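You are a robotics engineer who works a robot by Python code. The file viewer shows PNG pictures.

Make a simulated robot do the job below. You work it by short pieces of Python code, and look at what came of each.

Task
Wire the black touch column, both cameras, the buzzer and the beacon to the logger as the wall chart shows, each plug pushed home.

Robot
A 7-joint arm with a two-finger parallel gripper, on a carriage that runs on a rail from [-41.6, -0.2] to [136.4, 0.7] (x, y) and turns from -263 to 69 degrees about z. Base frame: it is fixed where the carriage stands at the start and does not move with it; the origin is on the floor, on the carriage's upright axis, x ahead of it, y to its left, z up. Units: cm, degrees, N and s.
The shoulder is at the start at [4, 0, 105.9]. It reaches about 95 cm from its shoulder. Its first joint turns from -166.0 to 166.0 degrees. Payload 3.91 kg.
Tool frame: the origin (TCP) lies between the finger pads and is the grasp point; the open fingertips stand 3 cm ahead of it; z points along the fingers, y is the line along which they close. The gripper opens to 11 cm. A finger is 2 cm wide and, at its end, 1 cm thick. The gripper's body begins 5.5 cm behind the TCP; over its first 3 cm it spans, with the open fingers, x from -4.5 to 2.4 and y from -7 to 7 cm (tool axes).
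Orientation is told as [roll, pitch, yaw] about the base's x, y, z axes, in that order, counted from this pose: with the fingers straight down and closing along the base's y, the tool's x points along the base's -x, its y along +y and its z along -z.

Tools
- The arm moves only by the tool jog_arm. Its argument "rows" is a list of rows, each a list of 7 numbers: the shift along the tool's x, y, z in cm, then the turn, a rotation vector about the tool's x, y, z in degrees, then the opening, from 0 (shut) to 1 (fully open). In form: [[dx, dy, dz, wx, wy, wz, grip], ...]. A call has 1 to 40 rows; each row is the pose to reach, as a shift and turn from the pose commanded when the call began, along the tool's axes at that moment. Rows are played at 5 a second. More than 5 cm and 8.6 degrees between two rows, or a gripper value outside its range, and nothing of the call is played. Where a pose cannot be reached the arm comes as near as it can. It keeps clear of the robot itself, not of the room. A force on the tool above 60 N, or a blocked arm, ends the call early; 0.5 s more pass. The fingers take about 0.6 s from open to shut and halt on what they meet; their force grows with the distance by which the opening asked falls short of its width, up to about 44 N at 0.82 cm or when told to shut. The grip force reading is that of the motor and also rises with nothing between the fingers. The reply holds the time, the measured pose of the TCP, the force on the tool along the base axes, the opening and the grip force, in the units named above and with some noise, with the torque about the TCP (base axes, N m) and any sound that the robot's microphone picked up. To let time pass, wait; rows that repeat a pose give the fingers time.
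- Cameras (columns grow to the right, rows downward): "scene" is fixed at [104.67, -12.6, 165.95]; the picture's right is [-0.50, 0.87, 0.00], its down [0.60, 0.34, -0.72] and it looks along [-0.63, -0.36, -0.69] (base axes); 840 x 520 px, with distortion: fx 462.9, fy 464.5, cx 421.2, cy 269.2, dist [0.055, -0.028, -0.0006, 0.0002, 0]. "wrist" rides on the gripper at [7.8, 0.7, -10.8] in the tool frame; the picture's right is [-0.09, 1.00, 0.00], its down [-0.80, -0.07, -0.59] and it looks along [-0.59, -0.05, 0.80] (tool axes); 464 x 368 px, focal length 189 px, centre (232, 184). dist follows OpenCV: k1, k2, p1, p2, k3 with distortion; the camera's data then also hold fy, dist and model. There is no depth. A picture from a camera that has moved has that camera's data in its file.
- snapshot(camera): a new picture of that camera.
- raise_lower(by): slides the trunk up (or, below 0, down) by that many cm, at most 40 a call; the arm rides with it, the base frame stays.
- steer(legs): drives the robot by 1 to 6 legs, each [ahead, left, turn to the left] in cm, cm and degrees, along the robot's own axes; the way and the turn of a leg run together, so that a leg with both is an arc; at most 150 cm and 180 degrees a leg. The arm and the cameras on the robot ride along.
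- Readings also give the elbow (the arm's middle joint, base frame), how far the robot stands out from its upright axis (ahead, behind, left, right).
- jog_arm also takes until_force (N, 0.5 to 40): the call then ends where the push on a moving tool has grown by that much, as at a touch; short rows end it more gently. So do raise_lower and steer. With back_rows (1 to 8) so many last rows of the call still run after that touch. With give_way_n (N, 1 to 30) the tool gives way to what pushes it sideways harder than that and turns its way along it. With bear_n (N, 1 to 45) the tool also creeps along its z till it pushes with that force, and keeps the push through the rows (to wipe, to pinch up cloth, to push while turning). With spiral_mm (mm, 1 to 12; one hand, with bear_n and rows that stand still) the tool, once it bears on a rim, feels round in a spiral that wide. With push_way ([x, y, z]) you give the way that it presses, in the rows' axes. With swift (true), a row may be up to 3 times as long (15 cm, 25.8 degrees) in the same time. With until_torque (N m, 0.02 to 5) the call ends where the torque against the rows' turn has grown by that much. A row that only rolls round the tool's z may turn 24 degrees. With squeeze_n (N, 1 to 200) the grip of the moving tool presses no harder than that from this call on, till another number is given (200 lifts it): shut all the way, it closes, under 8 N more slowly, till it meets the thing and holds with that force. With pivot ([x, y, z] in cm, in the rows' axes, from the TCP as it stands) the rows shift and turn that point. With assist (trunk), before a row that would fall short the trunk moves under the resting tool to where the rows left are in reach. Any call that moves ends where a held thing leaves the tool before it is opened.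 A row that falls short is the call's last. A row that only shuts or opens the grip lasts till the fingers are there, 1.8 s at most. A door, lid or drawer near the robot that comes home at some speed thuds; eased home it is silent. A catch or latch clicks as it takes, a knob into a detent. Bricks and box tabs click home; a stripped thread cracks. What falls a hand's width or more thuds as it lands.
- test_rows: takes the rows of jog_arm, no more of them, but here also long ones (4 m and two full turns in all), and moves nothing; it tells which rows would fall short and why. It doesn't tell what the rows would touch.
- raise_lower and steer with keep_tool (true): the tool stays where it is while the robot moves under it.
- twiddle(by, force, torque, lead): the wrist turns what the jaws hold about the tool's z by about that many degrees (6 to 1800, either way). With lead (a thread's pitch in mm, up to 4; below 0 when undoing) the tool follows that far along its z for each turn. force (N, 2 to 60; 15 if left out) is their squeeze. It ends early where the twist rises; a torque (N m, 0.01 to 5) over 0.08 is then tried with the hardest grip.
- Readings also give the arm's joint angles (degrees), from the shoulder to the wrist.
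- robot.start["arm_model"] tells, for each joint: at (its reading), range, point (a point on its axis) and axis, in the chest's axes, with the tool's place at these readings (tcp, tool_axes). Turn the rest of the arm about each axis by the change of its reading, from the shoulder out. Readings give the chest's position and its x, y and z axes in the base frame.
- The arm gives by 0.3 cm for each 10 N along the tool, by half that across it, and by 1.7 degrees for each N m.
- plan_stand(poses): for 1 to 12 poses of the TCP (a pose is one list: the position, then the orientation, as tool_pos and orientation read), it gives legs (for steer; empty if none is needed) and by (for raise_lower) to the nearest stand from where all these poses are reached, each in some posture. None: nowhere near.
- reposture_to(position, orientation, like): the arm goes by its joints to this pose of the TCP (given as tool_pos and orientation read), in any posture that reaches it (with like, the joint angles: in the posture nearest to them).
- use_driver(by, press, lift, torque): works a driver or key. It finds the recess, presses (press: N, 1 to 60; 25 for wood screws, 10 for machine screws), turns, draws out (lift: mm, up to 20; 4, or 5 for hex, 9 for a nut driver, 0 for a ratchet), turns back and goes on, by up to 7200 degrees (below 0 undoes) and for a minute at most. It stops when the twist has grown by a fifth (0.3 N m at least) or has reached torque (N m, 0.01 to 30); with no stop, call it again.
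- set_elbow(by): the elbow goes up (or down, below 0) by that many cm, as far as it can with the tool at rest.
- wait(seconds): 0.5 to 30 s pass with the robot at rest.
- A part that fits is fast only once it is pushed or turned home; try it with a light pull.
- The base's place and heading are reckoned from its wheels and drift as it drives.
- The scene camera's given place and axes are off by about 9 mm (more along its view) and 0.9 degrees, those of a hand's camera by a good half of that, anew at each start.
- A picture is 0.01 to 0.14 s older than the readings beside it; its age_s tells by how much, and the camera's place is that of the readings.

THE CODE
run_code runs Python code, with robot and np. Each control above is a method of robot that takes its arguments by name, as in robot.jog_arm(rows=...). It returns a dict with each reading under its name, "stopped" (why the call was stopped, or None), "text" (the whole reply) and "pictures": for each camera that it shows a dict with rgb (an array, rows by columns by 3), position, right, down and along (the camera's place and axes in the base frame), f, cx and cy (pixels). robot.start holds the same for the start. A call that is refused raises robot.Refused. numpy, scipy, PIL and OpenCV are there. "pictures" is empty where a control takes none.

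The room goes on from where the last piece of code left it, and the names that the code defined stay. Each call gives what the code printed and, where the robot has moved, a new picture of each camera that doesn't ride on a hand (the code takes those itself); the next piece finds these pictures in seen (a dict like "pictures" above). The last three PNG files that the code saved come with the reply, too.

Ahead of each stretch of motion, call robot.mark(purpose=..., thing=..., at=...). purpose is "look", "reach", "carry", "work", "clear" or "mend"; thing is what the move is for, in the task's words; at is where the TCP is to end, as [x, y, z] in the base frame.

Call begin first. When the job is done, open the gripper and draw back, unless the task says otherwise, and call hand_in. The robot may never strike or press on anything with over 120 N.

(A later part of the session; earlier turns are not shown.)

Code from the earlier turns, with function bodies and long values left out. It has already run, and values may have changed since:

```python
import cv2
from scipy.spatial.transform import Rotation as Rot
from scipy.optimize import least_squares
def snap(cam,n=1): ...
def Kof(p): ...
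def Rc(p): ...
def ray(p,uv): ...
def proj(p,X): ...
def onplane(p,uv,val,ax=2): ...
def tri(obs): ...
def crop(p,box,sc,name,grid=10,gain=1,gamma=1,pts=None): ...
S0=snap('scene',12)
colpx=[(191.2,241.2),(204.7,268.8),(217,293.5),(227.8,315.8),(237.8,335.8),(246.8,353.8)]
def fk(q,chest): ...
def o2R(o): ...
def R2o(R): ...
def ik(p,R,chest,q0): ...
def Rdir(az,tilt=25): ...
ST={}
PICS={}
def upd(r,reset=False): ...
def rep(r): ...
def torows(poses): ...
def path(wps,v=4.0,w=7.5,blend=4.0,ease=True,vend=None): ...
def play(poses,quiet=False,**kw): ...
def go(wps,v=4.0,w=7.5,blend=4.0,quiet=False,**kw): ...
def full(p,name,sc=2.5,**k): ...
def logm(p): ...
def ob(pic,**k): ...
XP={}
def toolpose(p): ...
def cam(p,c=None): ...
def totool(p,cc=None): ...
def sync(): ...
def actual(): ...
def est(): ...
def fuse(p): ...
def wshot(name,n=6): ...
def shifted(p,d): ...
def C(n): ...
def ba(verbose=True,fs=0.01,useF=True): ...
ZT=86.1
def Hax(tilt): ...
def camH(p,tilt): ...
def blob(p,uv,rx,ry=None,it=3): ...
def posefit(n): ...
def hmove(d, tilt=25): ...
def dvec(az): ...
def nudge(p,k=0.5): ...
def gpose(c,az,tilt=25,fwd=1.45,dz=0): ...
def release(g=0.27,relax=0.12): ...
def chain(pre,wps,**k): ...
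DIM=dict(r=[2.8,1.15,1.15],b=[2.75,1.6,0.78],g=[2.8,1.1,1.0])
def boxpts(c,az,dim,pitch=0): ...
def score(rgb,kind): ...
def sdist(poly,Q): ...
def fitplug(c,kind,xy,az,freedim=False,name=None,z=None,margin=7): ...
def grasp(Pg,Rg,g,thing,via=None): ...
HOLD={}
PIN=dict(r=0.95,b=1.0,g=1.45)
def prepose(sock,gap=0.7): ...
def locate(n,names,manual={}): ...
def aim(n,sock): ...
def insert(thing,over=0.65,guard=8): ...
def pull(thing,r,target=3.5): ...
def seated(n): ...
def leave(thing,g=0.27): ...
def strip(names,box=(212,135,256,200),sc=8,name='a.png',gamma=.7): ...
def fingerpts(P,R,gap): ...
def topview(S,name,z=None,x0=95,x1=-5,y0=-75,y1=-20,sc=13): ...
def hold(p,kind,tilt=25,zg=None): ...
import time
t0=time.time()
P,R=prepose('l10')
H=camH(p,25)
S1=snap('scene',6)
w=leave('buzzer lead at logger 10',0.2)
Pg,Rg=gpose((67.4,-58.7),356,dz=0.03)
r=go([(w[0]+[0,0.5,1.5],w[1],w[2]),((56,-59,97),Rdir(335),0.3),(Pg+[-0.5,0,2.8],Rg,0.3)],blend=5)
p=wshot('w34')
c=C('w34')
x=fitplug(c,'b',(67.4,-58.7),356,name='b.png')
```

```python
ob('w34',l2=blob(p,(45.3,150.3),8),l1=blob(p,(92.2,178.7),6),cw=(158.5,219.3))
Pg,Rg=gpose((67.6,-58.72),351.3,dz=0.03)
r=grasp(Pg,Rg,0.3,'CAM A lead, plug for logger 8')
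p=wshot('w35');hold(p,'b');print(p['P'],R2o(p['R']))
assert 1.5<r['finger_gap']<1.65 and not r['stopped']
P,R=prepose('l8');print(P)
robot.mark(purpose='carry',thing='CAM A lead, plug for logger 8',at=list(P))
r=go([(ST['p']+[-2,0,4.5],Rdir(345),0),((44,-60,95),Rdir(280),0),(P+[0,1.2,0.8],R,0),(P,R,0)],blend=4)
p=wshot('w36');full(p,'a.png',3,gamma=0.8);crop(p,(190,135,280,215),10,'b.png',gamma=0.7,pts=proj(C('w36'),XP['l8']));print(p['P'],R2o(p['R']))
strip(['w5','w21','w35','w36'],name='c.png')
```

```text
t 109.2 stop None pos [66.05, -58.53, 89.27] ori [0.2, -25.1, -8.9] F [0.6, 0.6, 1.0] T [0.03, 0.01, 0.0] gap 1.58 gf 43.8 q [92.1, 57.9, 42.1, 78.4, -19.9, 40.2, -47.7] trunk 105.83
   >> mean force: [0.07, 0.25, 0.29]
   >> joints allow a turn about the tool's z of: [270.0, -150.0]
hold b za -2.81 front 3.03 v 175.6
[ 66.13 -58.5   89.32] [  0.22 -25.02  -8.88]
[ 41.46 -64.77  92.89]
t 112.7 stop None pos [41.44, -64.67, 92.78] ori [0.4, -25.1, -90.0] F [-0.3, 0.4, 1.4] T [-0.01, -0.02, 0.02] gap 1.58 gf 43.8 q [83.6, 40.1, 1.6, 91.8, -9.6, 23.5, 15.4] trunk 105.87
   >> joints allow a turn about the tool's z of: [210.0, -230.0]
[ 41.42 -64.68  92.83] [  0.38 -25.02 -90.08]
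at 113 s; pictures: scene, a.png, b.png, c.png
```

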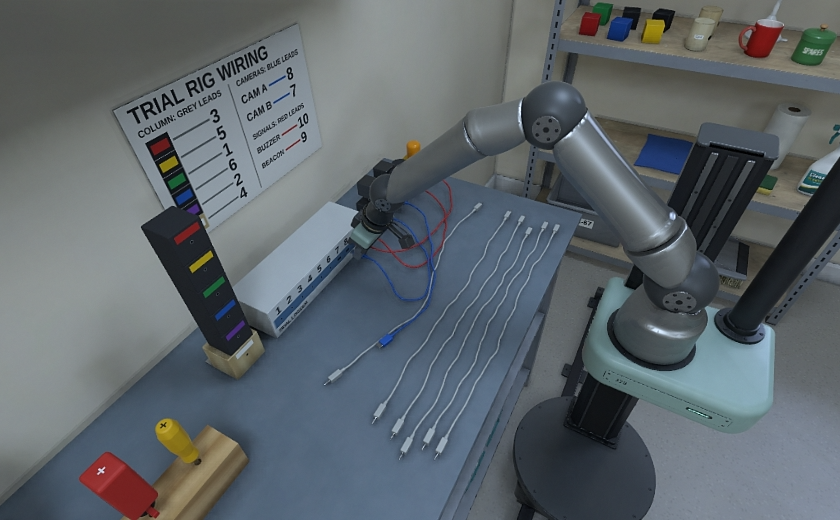

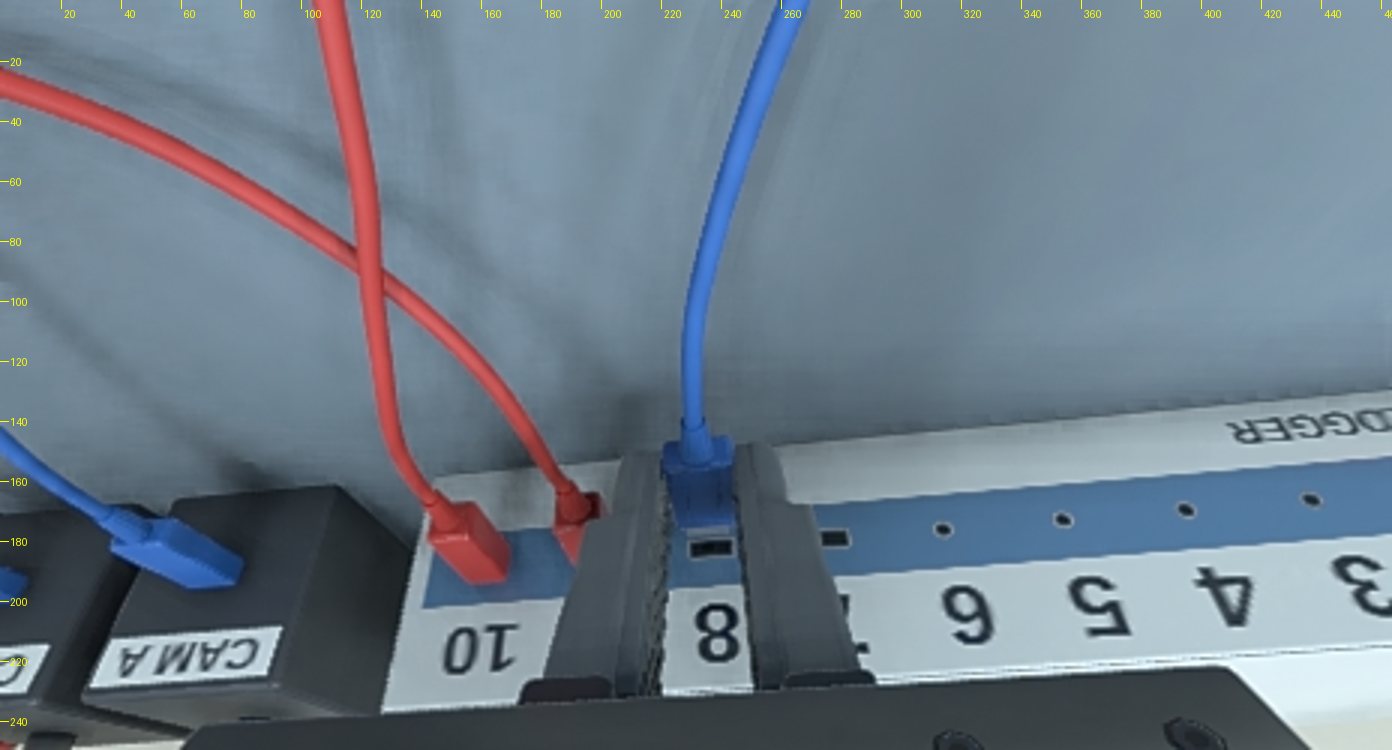

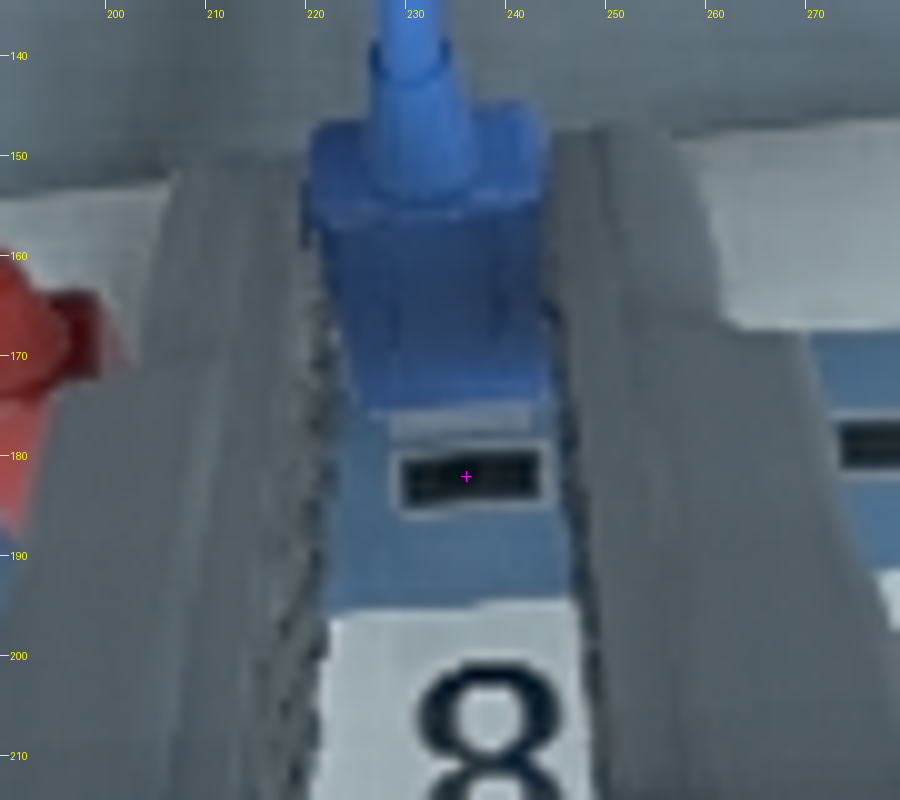

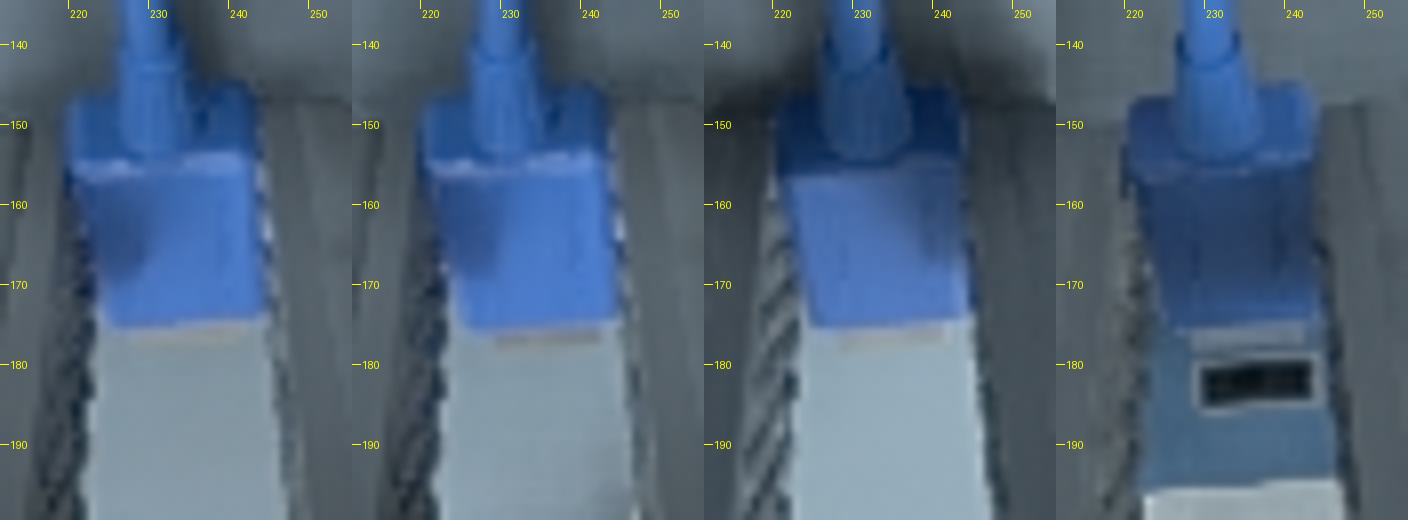

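```python
HOLD.update(za=-2.79,front=2.96,lat=0.0)
locate('w36',['l6','l5','l4','l3'],dict(l8=(236.5,182.3)));aim('w36','l8')
r=insert('CAM A lead, plug into logger 8',guard=11)
if 'snap' in r['text']: r=pull('CAM A lead at logger 8',r,4.5)
p=seated('w37');print(p['P']-PICS['w36']['P'])
S1=snap('scene',8);topview(S1,'a.png');crop(S1,(310,260,450,400),8,'c.png')
```

```text
locate [-0.01  0.04  0.01  0.   -0.03 -0.02] {'l6': (array([313.9, 176. ]), array([ 0.1, -0.1])), 'l5': (array([353.9, 172.9]), array([ 0.2, -0.2])), 'l4': (array([394.8, 169.6]), array([ 0.1, -0.2])), 'l3': (array([436.7, 166.2]), array([-0.1,  0.5])), 'l8': (array([236.5, 182.3]), array([-0.3, -0.1]))}
socket in plug axes [ 4.85  0.04 -2.75] left 0.04 up 0.04 travel 1.89
t 116.2 stop None pos [41.46, -66.78, 92.68] ori [-0.1, -24.6, -89.8] F [0.6, 11.9, 4.1] T [0.18, -0.01, -0.03] gap 1.58 gf 44.2 q [83.8, 43.1, 1.8, 86.1, -9.4, 26.7, 14.6] trunk 105.9
   >> joints allow a turn about the tool's z of: [210.0, -220.0]
   >> heard: snap
t 117.3 stop None pos [41.46, -66.75, 92.65] ori [-0.1, -25.3, -89.8] F [1.1, -2.0, -0.1] T [-0.01, -0.03, 0.05] gap 1.58 gf 44.0 q [83.5, 42.7, 1.4, 87.0, -9.5, 25.5, 14.9] trunk 106.0
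   >> mean force: [0.95, -2.73, -0.84]
   >> joints allow a turn about the tool's z of: [210.0, -220.0]
[ 0.   -2.06 -0.1 ]
at 117 s; pictures: scene, b.png, a.png, c.png
```

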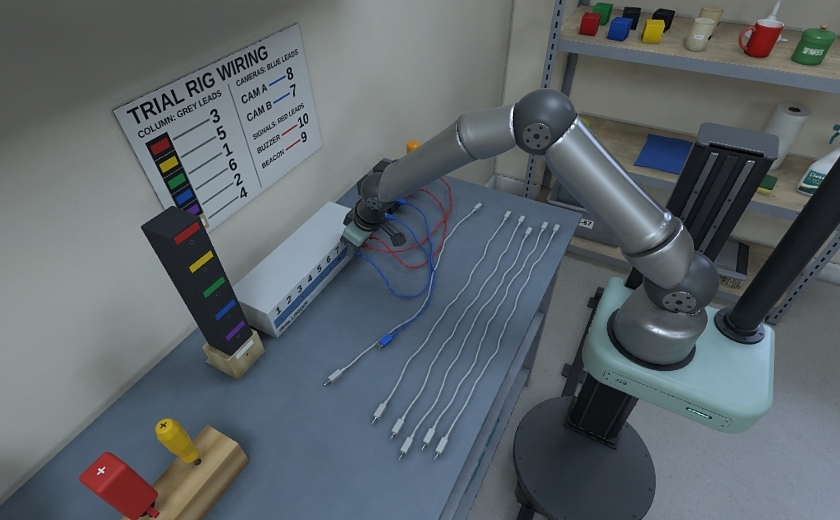

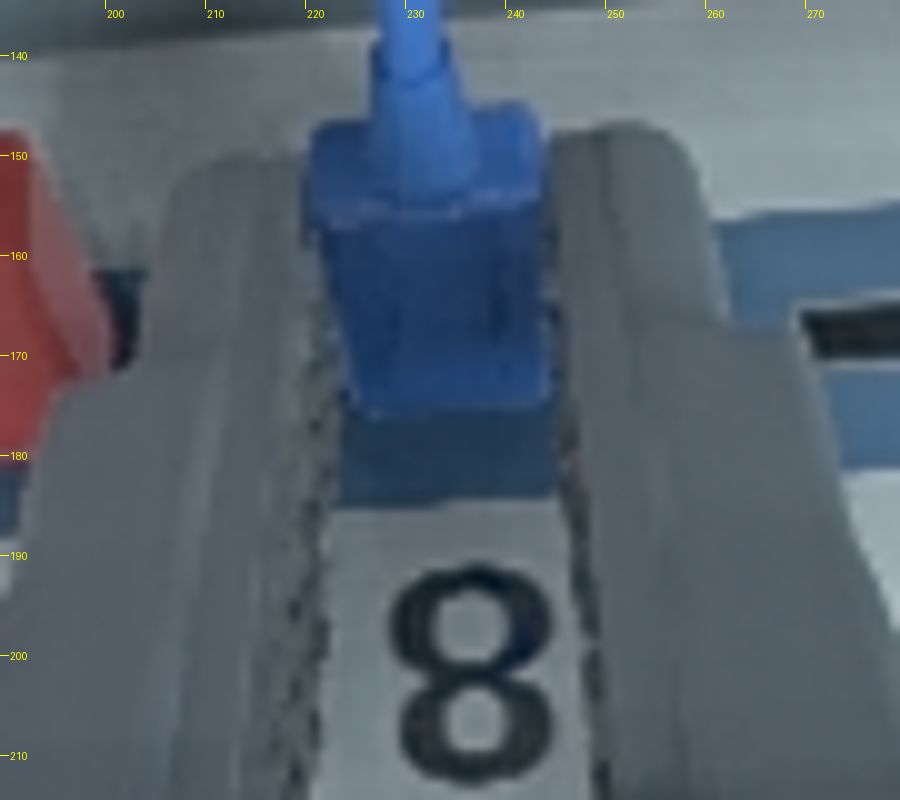

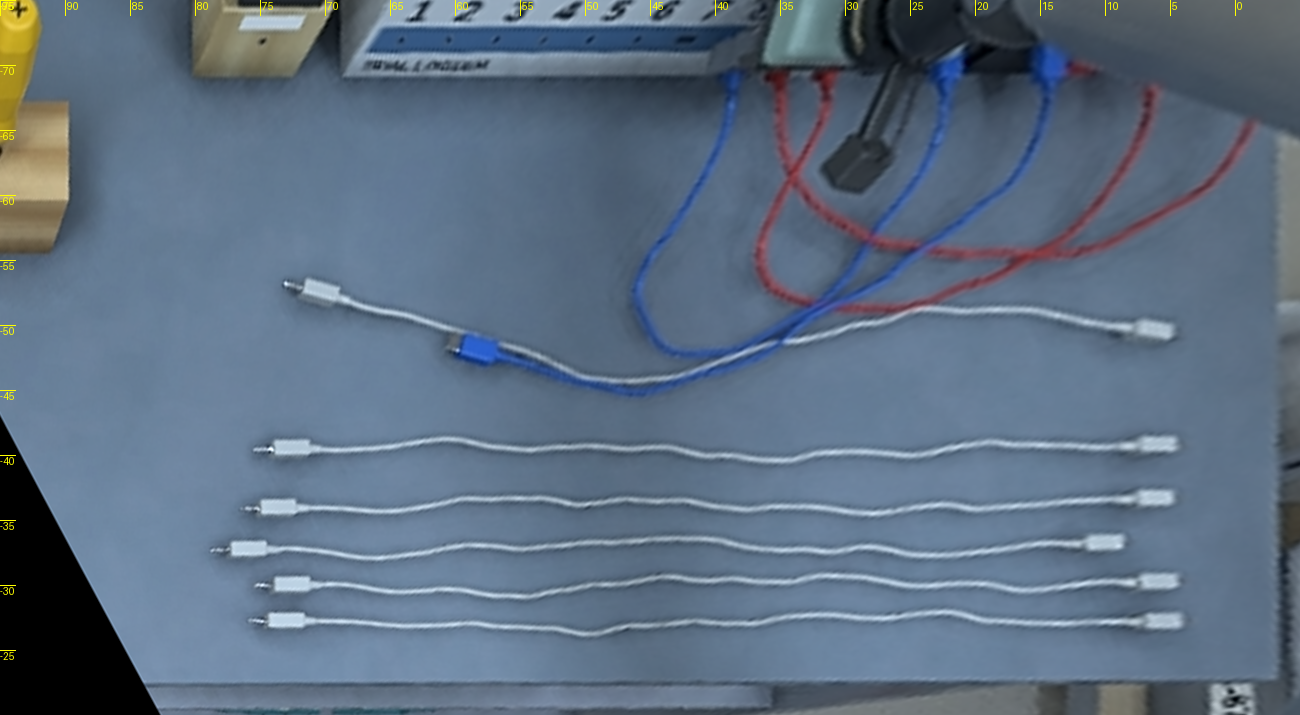

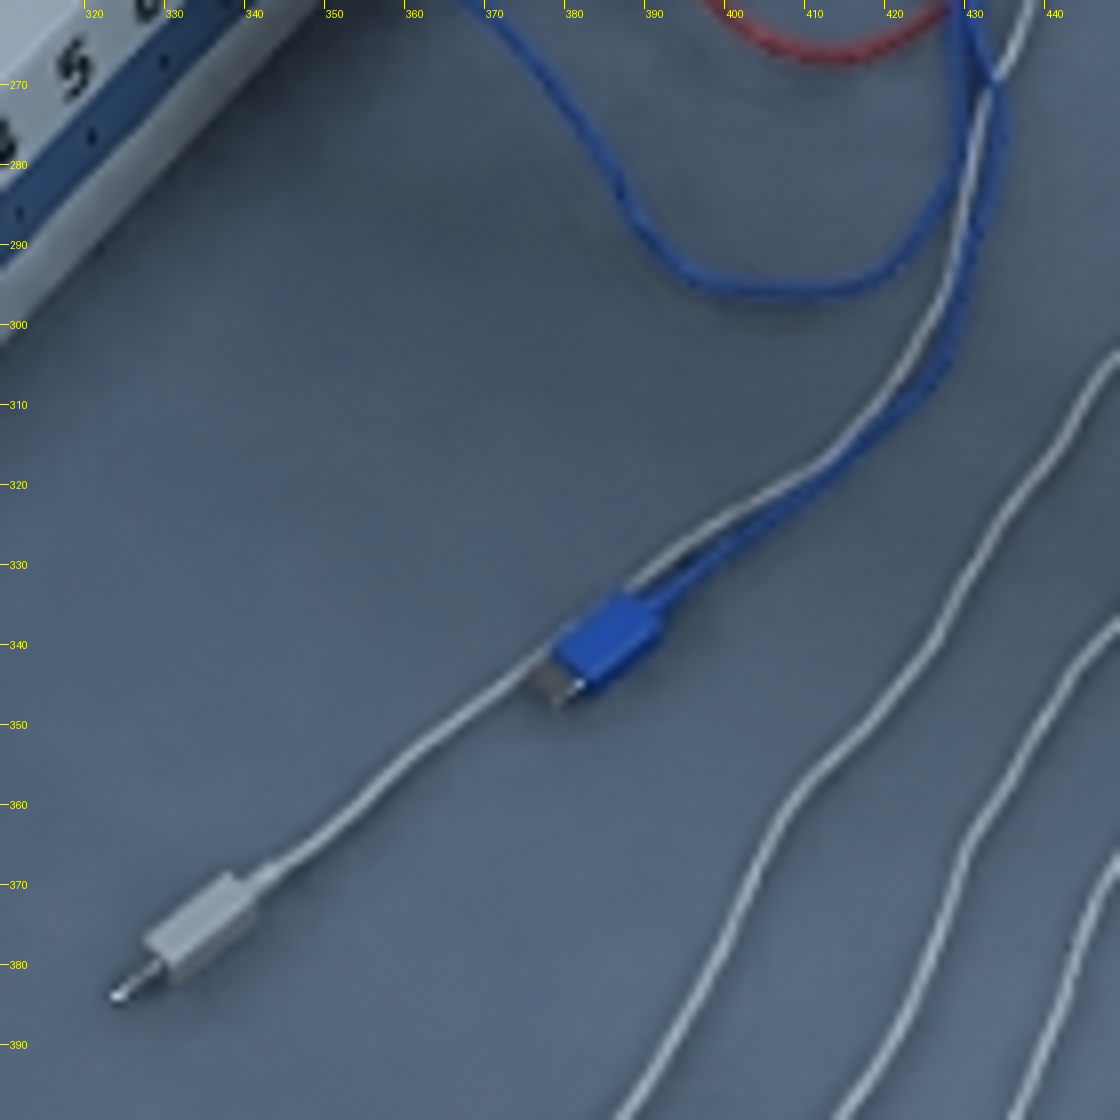

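```python
for n,uv in zip(['cr','cy','cg','cb','cp','cw'],colpx): ob('s0',**{n:uv})
print('cw',tri([(cam(S0),colpx[5]),(C('w34'),(158.5,219.3))]))
for uv in colpx: print(onplane(cam(S0),uv,-69.4,1))
print([onplane(cam(S0),uv,ZT) for uv in[(236.7,379),(264,350.5)]],[onplane(cam(S0),uv,ZT+7) for uv in[(227.5,360),(256,330.5),(230.5,355),(252,333.5)]])
w=leave('CAM A lead at logger 8',0.23)
robot.mark(purpose='reach',thing='grey lead, plug for the column base',at=[60,-56,97])
r=go([(w[0]+[0,0.5,1],w[1],w[2]),((45.5,-56,97),Rdir(300),0.27)],blend=4)
r=robot.steer(legs=[[14.5,0,0]]);upd(r,True);rep(r);print(r['robot x, y, heading'],r['chest position'])
p=wshot('w38');ST['p'],ST['R']=p['P'].copy(),p['R'].copy()
c=C('w38');crop(c,(0,0,464,250),3,'a.png',grid=20,gamma=.8,pts=proj(c,np.array([XP['l%d'%i] for i in range(2,8)])))
```

```text
cw (array([ 76.17, -69.26,  90.14]), [np.float64(0.20229395034504916), np.float64(0.3065868337980519)])
[ 76.11 -69.4  119.9 ]
[ 76.14 -69.4  113.95]
[ 76.13 -69.4  107.94]
[ 76.17 -69.4  101.96]
[ 76.14 -69.4   95.96]
[ 76.11 -69.4   90.01]
[array([ 80.04, -69.78,  86.1 ]), array([ 72.28, -69.71,  86.1 ])] [array([ 80.05, -69.31,  93.1 ]), array([ 72.28, -69.45,  93.1 ]), array([ 78.95, -69.64,  93.1 ]), array([ 73.21, -69.63,  93.1 ])]
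t 120.1 stop None pos [45.31, -55.96, 96.86] ori [0.4, -25.1, -60.3] F [0.0, -0.8, -0.4] T [0.04, -0.04, -0.02] gap 2.98 gf 0.2 q [101.9, 29.7, 25.4, 107.2, -7.4, 22.1, -15.6] trunk 105.99
   >> joints allow a turn about the tool's z of: [240.0, -200.0]
t 121.6 stop None pos [59.56, -55.99, 96.65] ori [0.3, -25.2, -60.7] F [-0.1, -0.2, -0.2] T [-0.01, 0.01, 0.0] gap 2.98 gf 0.1 q [101.9, 29.6, 25.4, 107.2, -7.4, 22.1, -15.6] trunk 105.85
[44.33, 0.43, -0.5] [44.43, 0.28, 105.85]
at 122 s; pictures: scene, a.png
```

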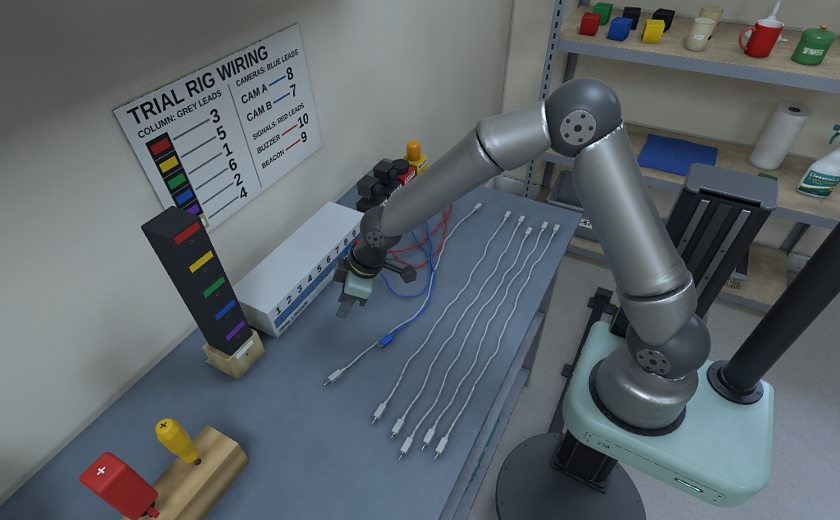

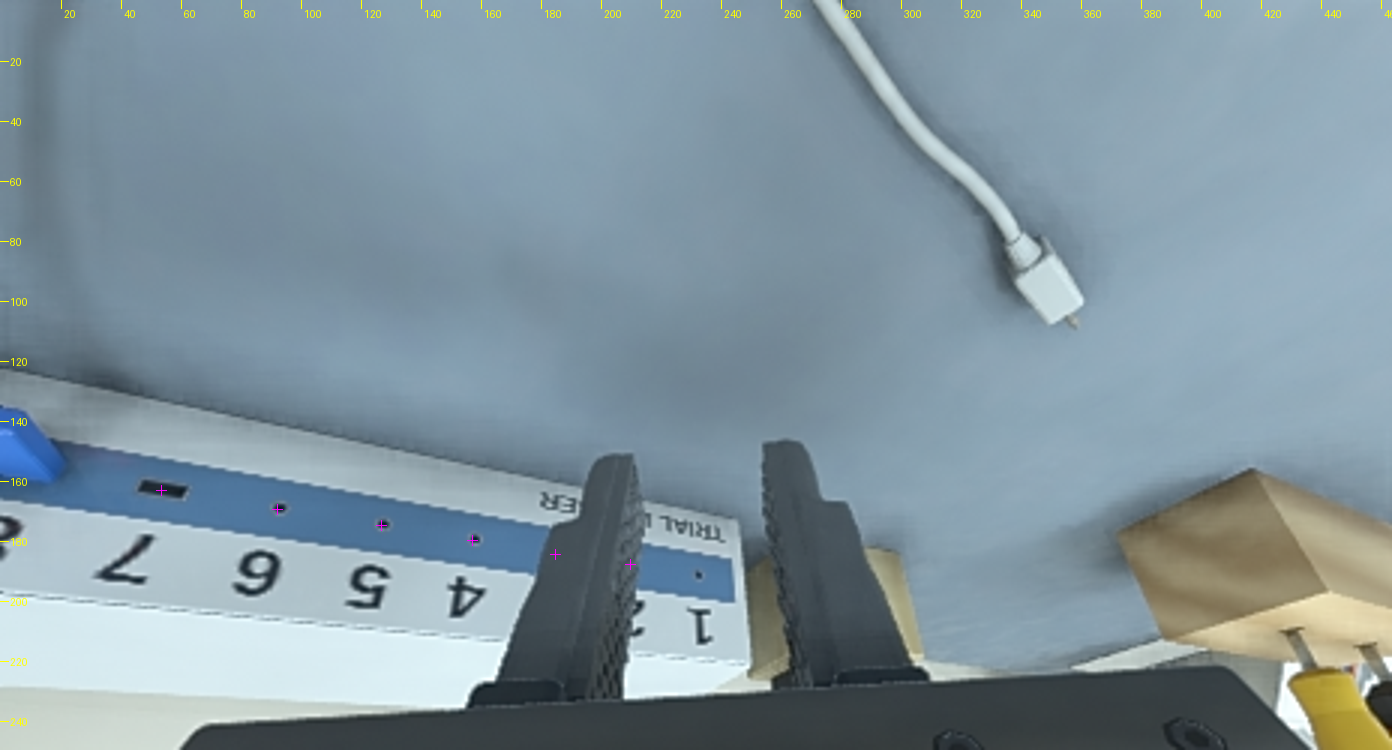

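```python
def score(rgb,kind):
    R,G,B=[rgb[...,i] for i in range(3)];S=R+G+B+1
    if kind=='r': return np.clip((R-G+12)/90,0,1)
    if kind=='b': return np.clip(((B-R)/S*3-0.35)/0.3,0,1)
    return np.clip(((R-B)/S*3+0.215)/0.08,0,1)
locate('w38',['l7','l6','l5','l4'],dict(l1=blob(p,(232.5,191),4)))
c=C('w38')
DIM['g']=[2.8,1.15,1.15]
x=fitplug(c,'g',(70.3,-52.6),345,True,name='a.png')
x=fitplug(C('w2'),'g',(6.7,-49.25),178,True,name='b.png')
x=fitplug(C('w14'),'g',(6.5,-40.8),180,True,name='c.png')
```

```text
Traceback (most recent call last):
  File "code56", line 7, in <module>
    locate('w38',['l7','l6','l5','l4'],dict(l1=blob(p,(232.5,191),4)))
    ~~~~~~^^^^^^^^^^^^^^^^^^^^^^^^^^^^^^^^^^^^^^^^^^^^^^^^^^^^^^^^^^^^
  File "code31", line 8, in locate
    X=np.array([XP[k] for k in obs]);U=np.array(list(obs.values()))
                ~~^^^
KeyError: 'l1'
at 122 s; pictures: none, as the robot has not moved
```

```python
locate('w38',['l7','l6','l5','l4']);ob('w38',l1=blob(p,(232.5,191),4))
ba(['l%d'%i for i in range(1,8)]+['cw'])
c=C('w38')
DIM['g']=[2.8,1.15,1.15]
x=fitplug(c,'g',(70.3,-52.6),345,True,name='a.png')
x=fitplug(C('w2'),'g',(6.7,-49.25),178,True,name='b.png')
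x=fitplug(C('w14'),'g',(6.5,-40.8),180,True,name='c.png')
```

```text
locate [-0.06 -0.05  0.02 -0.01  0.01 -0.  ] {'l7': (array([ 53.7, 162.5]), array([0.2, 0.1])), 'l6': (array([ 92.8, 168.9]), array([-0.1, -0. ])), 'l5': (array([127.3, 174.3]), array([-0. ,  0.1])), 'l4': (array([158. , 179.3]), array([-0.3, -0.1]))}
{'dt': array([-0.07, -0.22,  1.57]), 'dr': array([-0.25, -0.26,  0.16]), 'st': array([ 0.22,  0.51, -2.19]), 'sr': array([-0.9 , -0.06,  1.48])} k% [-0.16 -0.14 -0.2   0.  ] fing [0.93 2.84 0.04] 
sd [0.03 0.07 0.08 0.1  0.1  0.06] rms 0.16225089432124382 cost 51.60363544374523 cam in tool [ 7.05  0.57 -9.41]
big [(('s0', 'camB'), array([ 0.5, -0.7]))] fres 0.8599620391806299
{'w3': array([ 0.07, -0.06,  0.03,  0.03,  0.05,  0.11]), 'w30': array([-0.05, -0.05, -0.01, -0.  ,  0.01, -0.  ]), 'w32': array([-0.01,  0.  ,  0.06, -0.01, -0.02,  0.  ]), 'w34': array([-0.01, -0.01, -0.  , -0.  , -0.  , -0.01]), 'w36': array([ 0.02,  0.02, -0.01,  0.  , -0.02, -0.  ]), 'w38': array([-0.02, -0.02,  0.03, -0.01,  0.01,  0.  ]), 'w4': array([-0.05, -0.08, -0.  , -0.  , -0.03, -0.01]), 'w6': array([ 0.02,  0.06,  0.07, -0.02, -0.02, -0.04])}
cw [ 76.24 -69.29  90.1 ] [0.15 0.1  0.12]
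l1 [ 65.98 -69.4   90.08] [0.1  0.11 0.11]
l2 [ 62.49 -69.43  90.05] [0.09 0.1  0.1 ]
l3 [ 58.97 -69.43  90.09] [0.1 0.1 0.1]
l4 [ 55.5  -69.46  90.06] [0.07 0.08 0.09]
l5 [ 52.   -69.48  90.06] [0.06 0.07 0.09]
l6 [ 48.5  -69.49  90.06] [0.05 0.07 0.09]
l7 [ 45.   -69.49  90.06] [0.05 0.07 0.09]
plug fit [ 71.42 -52.85 344.18   3.36   1.24   0.  ] rms 0.227
plug fit [  6.44 -49.4  177.8    2.71   1.03   0.76] rms 0.196
plug fit [  6.3  -40.72 180.07   2.58   1.04   1.04] rms 0.167
at 122 s; pictures: a.png, b.png, c.png
```

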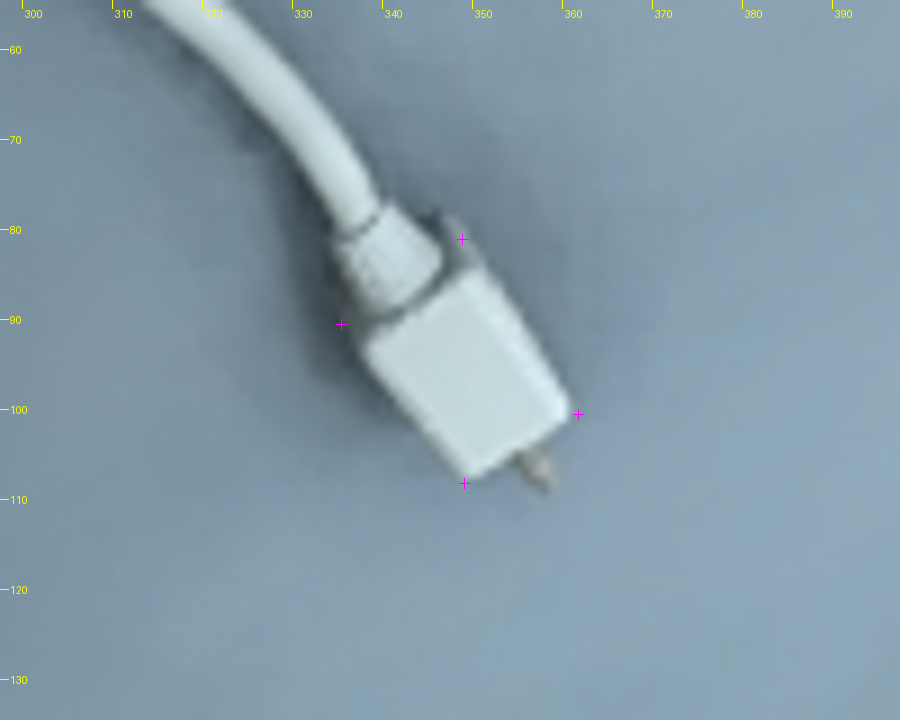

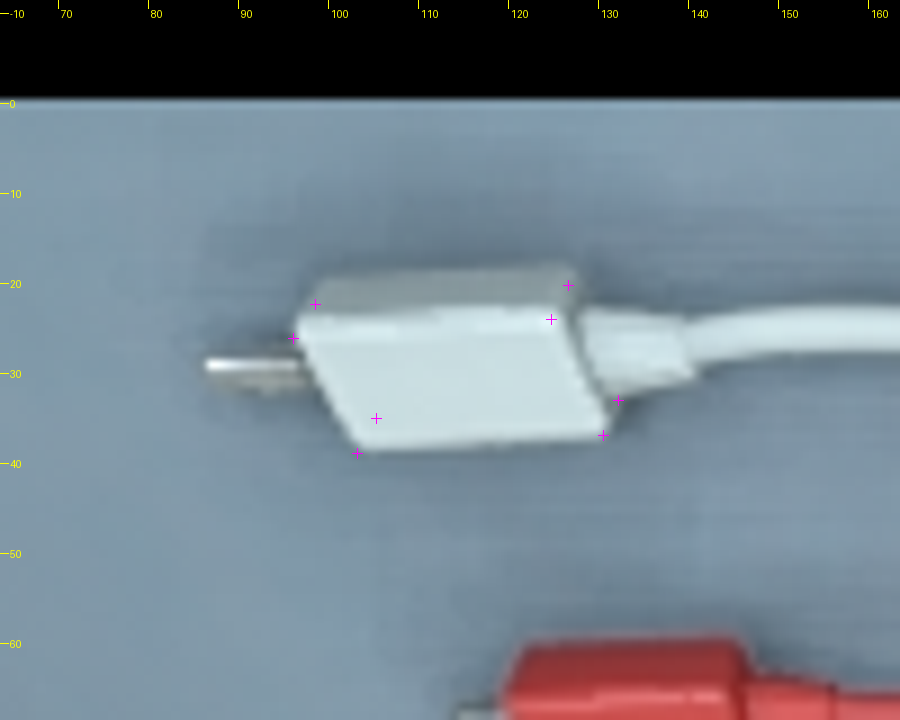

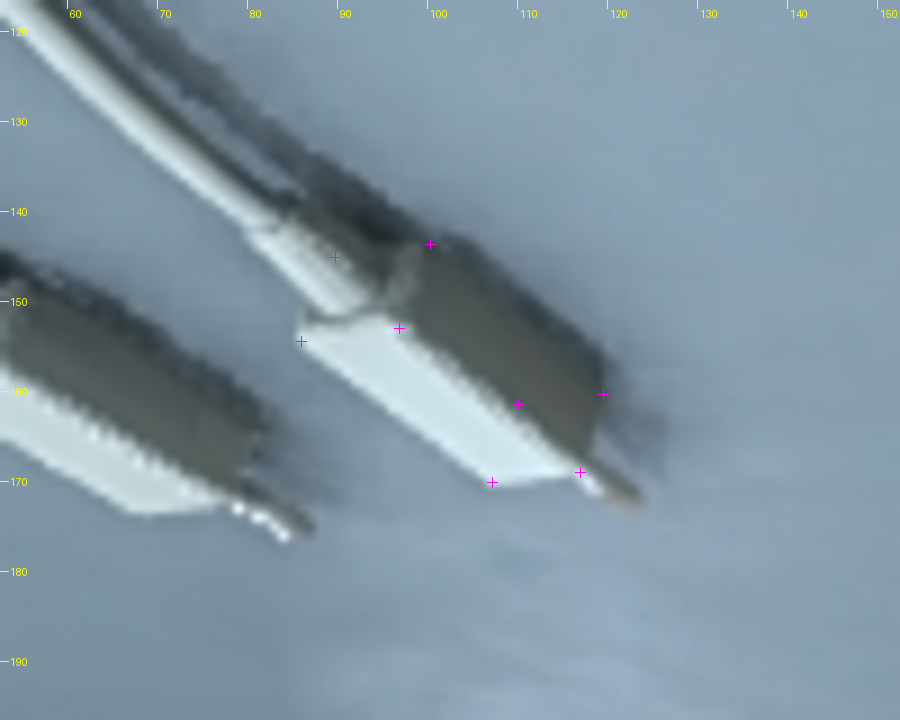

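```python
def fitgrey(c,xy,az,name=None,free=False,quiet=False):
    L,Wd,Hh=DIM['g'];Rch=c['rgb'][...,0]
    def model(x):
        d=dvec(x[2]);l=np.array([-d[1],d[0],0]);u=np.array([0,0,1.]);ctr=np.array([x[0],x[1],ZT+Hh-.04])
        a,b=(x[3],x[4]) if len(x)>3 else (L,Wd)
        top=np.array([ctr+i*(a/2-.04)*d+j*(b/2)*l for i in(-1,1) for j in(-1,1)])
        boot=np.array([ctr-u*(Hh/2-.04)-d*(a/2+s)+r*(np.cos(t)*l+np.sin(t)*u) for s,r in((0.05,.38),(1.0,.27)) for t in np.arange(8)*np.pi/4])
        return proj(c,top),proj(c,boot)
    x=np.array([xy[0],xy[1],az]+([L,Wd] if free else []),float)
    for sg in (4.0,2.5,1.5,.7,.7):
        b,bt=model(x);lo_=np.floor(b.min(0)-12).astype(int);hi_=np.ceil(b.max(0)+12).astype(int)
        X,Y=np.meshgrid(np.arange(max(lo_[0],0),min(hi_[0],464)),np.arange(max(lo_[1],0),min(hi_[1],368)));Q=np.c_[X.ravel(),Y.ravel()].astype(float)
        a=Rch[Y,X].ravel();top=np.percentile(a,94);bg=np.percentile(a,62);M=np.clip((Rch-bg-4)/(top-bg-12),0,1)
        m=(cv2.GaussianBlur(M,(0,0),sg-.5) if sg>1 else M)[Y,X].ravel();keep=sdist(b,Q)<2+2*sg;Q=Q[keep];m=m[keep]
        def f(y):
            b,bt=model(y);s=np.minimum(sdist(b,Q),sdist(bt,Q));return 1/(1+np.exp(np.clip(s/(sg*.55),-30,30)))-m
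        s=least_squares(f,x,loss='soft_l1',f_scale=.3,x_scale=[.1,.1,3,.1,.1][:len(x)]);x=s.x
    b,bt=model(x)
    if name:
        m_=b.mean(0);crop(c,(int(m_[0])-50,int(m_[1])-40,int(m_[0])+50,int(m_[1])+40),8,name,pts=b,gamma=.85)
    if not quiet: print('grey fit',x,'rms',np.sqrt(np.mean(s.fun**2)).round(3))
    return x
DIM['g']=[2.8,1.12,1.15]
fitgrey(C('w2'),(6.7,-49.25),178,free=True);fitgrey(C('w34'),(71.7,-52.9),358,free=True);fitgrey(c,(70.3,-52.6),345,free=True)
x=fitgrey(c,(70.3,-52.6),345,'a.png')
print(tri([(C('w2'),(97,24.3)),(C('w1'),(222,94.5))]),tri([(C('w2'),(103,38.5)),(C('w1'),(215,94.5))]))
```

```text
grey fit [  6.68 -49.2  177.07   2.8    1.15] rms 0.092
grey fit [ 72.04 -52.73 357.35   2.77   1.04] rms 0.116
grey fit [ 70.52 -52.47 344.25   2.76   1.12] rms 0.106
grey fit [ 70.52 -52.47 344.17] rms 0.112
(array([  5.4 , -48.57,  87.1 ]), [np.float64(1.0326955296454672), np.float64(0.3657104439106524)]) (array([  5.25, -49.72,  87.17]), [np.float64(0.08387816546941533), np.float64(0.032624822994978986)])
at 122 s; pictures: a.png
```

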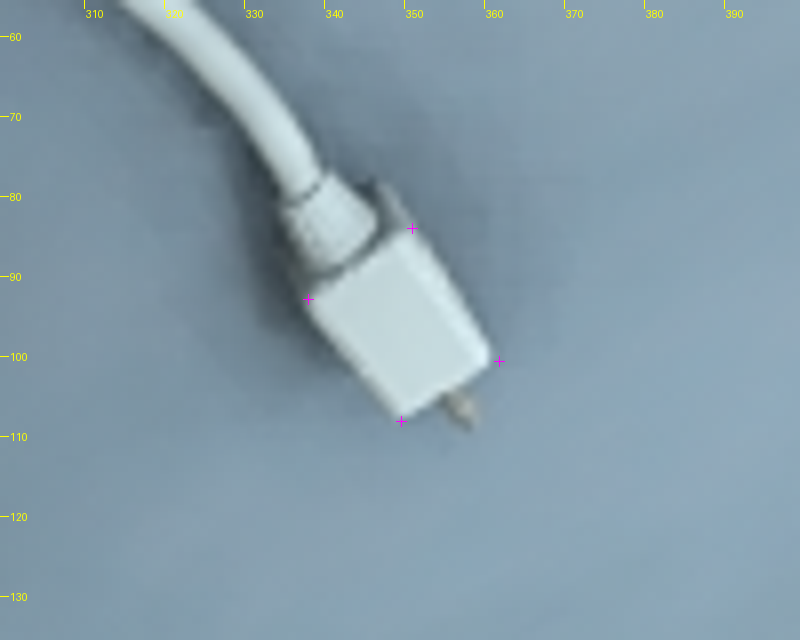

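```python
Pg,Rg=gpose(x[:2],x[2],dz=0.05)
robot.mark(purpose='reach',thing='grey lead, plug for the column base',at=list(Pg))
r=go([(Pg+[-1.5,0.3,4.5],Rdir(338),0.27),(Pg+[0,0,2.2],Rg,0.27)],blend=2.5)
p=wshot('w39');nudge(p,.7);x=fitgrey(C('w39'),x[:2],x[2],'a.png')
Pg,Rg=gpose(x[:2],x[2],dz=0.05)
r=grasp(Pg,Rg,0.27,'grey lead, plug for the column base')
p=wshot('w40');hold(p,'g');print(p['P'],R2o(p['R']))
crop(p,(190,125,280,205),12,'b.png',gamma=0.8)
```

```text
t 123.9 stop None pos [69.1, -52.15, 91.62] ori [0.1, -24.8, -16.0] F [0.0, -0.4, 0.4] T [0.02, -0.02, -0.02] gap 2.98 gf 0.0 q [108.1, 43.5, 43.9, 103.9, -14.2, 29.3, -49.2] trunk 105.85
   >> joints allow a turn about the tool's z of: [280.0, -160.0]
cmd offset [ 0.03 -0.05  0.15] [ 0.07  0.16 -0.19]
grey fit [ 70.7  -52.47 344.64] rms 0.205
t 125.9 stop None pos [69.33, -52.0, 89.22] ori [0.0, -25.1, -15.1] F [-0.5, -0.4, 0.7] T [0.0, 0.01, 0.0] gap 1.09 gf 43.4 q [106.9, 45.9, 42.4, 104.0, -15.4, 27.1, -49.9] trunk 105.85
   >> mean force: [0.16, 0.19, 0.03]
   >> joints allow a turn about the tool's z of: [280.0, -160.0]
hold g za -2.62 front 2.7 v 177.4
[ 69.38 -51.97  89.3 ] [  0.03 -24.98 -15.06]
at 126 s; pictures: scene, a.png, b.png
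```

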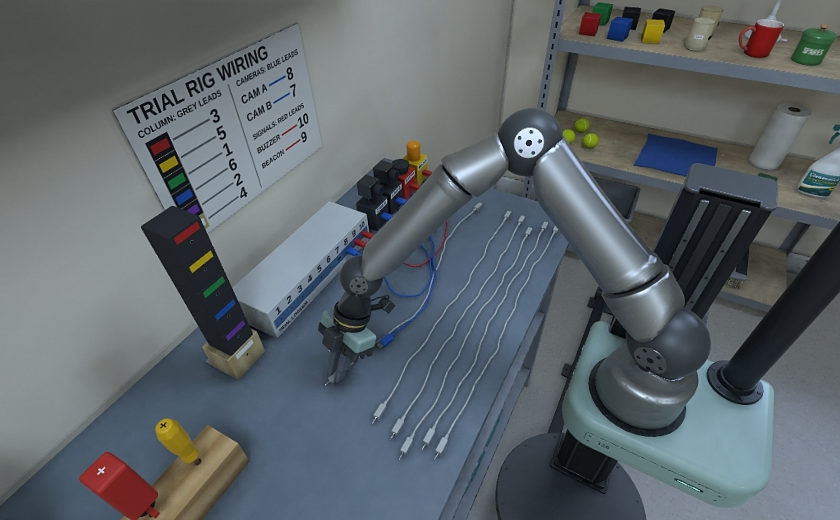

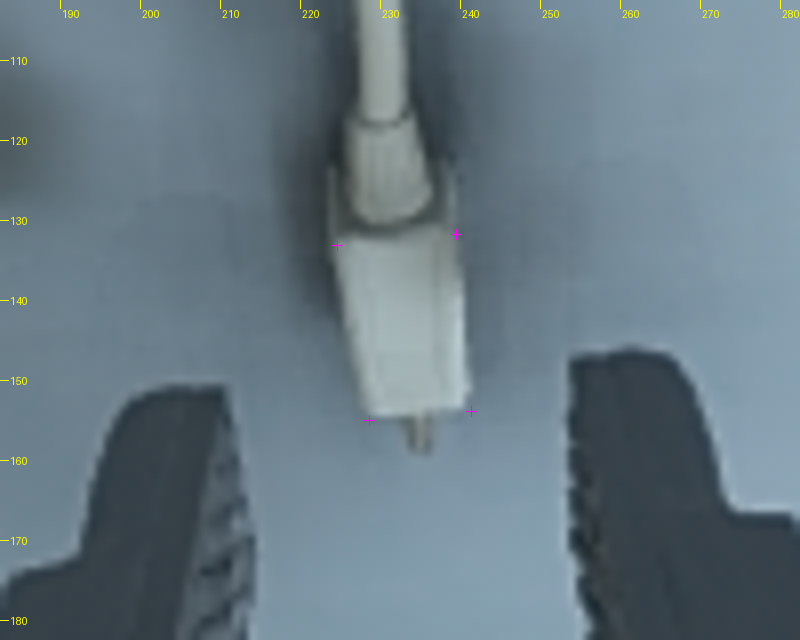

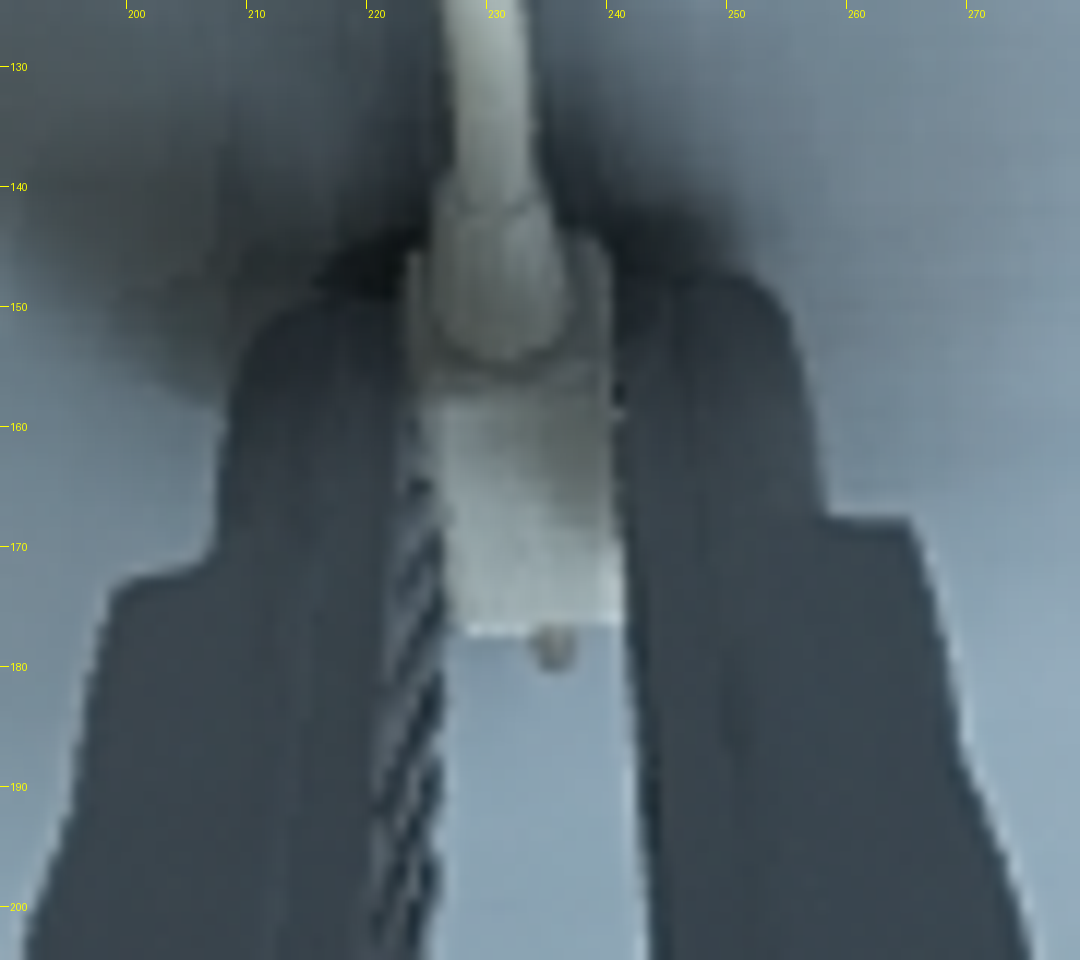

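```python
DIM['g']=[2.8,1.1,1.1];hold(p,'g')
H=camH(p,25);print(onplane(H,(235.6,180.5),HOLD['za']+.15),onplane(H,(232,156.5),HOLD['za']+.55))
PIN['g']=1.4
XP['cw']=np.array([76.2,-69.36,90.08])
P,R=prepose('cw');print(P)
robot.mark(purpose='carry',thing='grey lead, plug for the column base',at=list(P))
r=go([(ST['p']+[1.5,-1,3.5],Rdir(335),0),((76,-60.5,93),Rdir(274),0),(P,R,0)],blend=3.5)
p=wshot('w41');full(p,'a.png',3,gamma=0.8);crop(p,(190,135,280,215),10,'b.png',gamma=0.7,pts=proj(C('w41'),XP['cw']));print(p['P'],R2o(p['R']))
```

```text
hold g za -2.65 front 2.78 v 177.4
[ 4.05 -0.   -2.5 ] [-0.03  0.   -2.1 ]
[ 76.2  -64.48  92.73]
t 129.0 stop None pos [76.38, -64.5, 92.62] ori [0.1, -24.9, -89.8] F [-0.2, 0.1, -0.6] T [-0.04, 0.0, -0.01] gap 1.09 gf 43.9 q [57.2, 48.4, -10.0, 76.6, -6.3, 33.1, 31.6] trunk 105.98
   >> joints allow a turn about the tool's z of: [180.0, -240.0]
[ 76.38 -64.44  92.66] [  0.17 -24.86 -89.84]
at 129 s; pictures: scene, a.png, b.png
```

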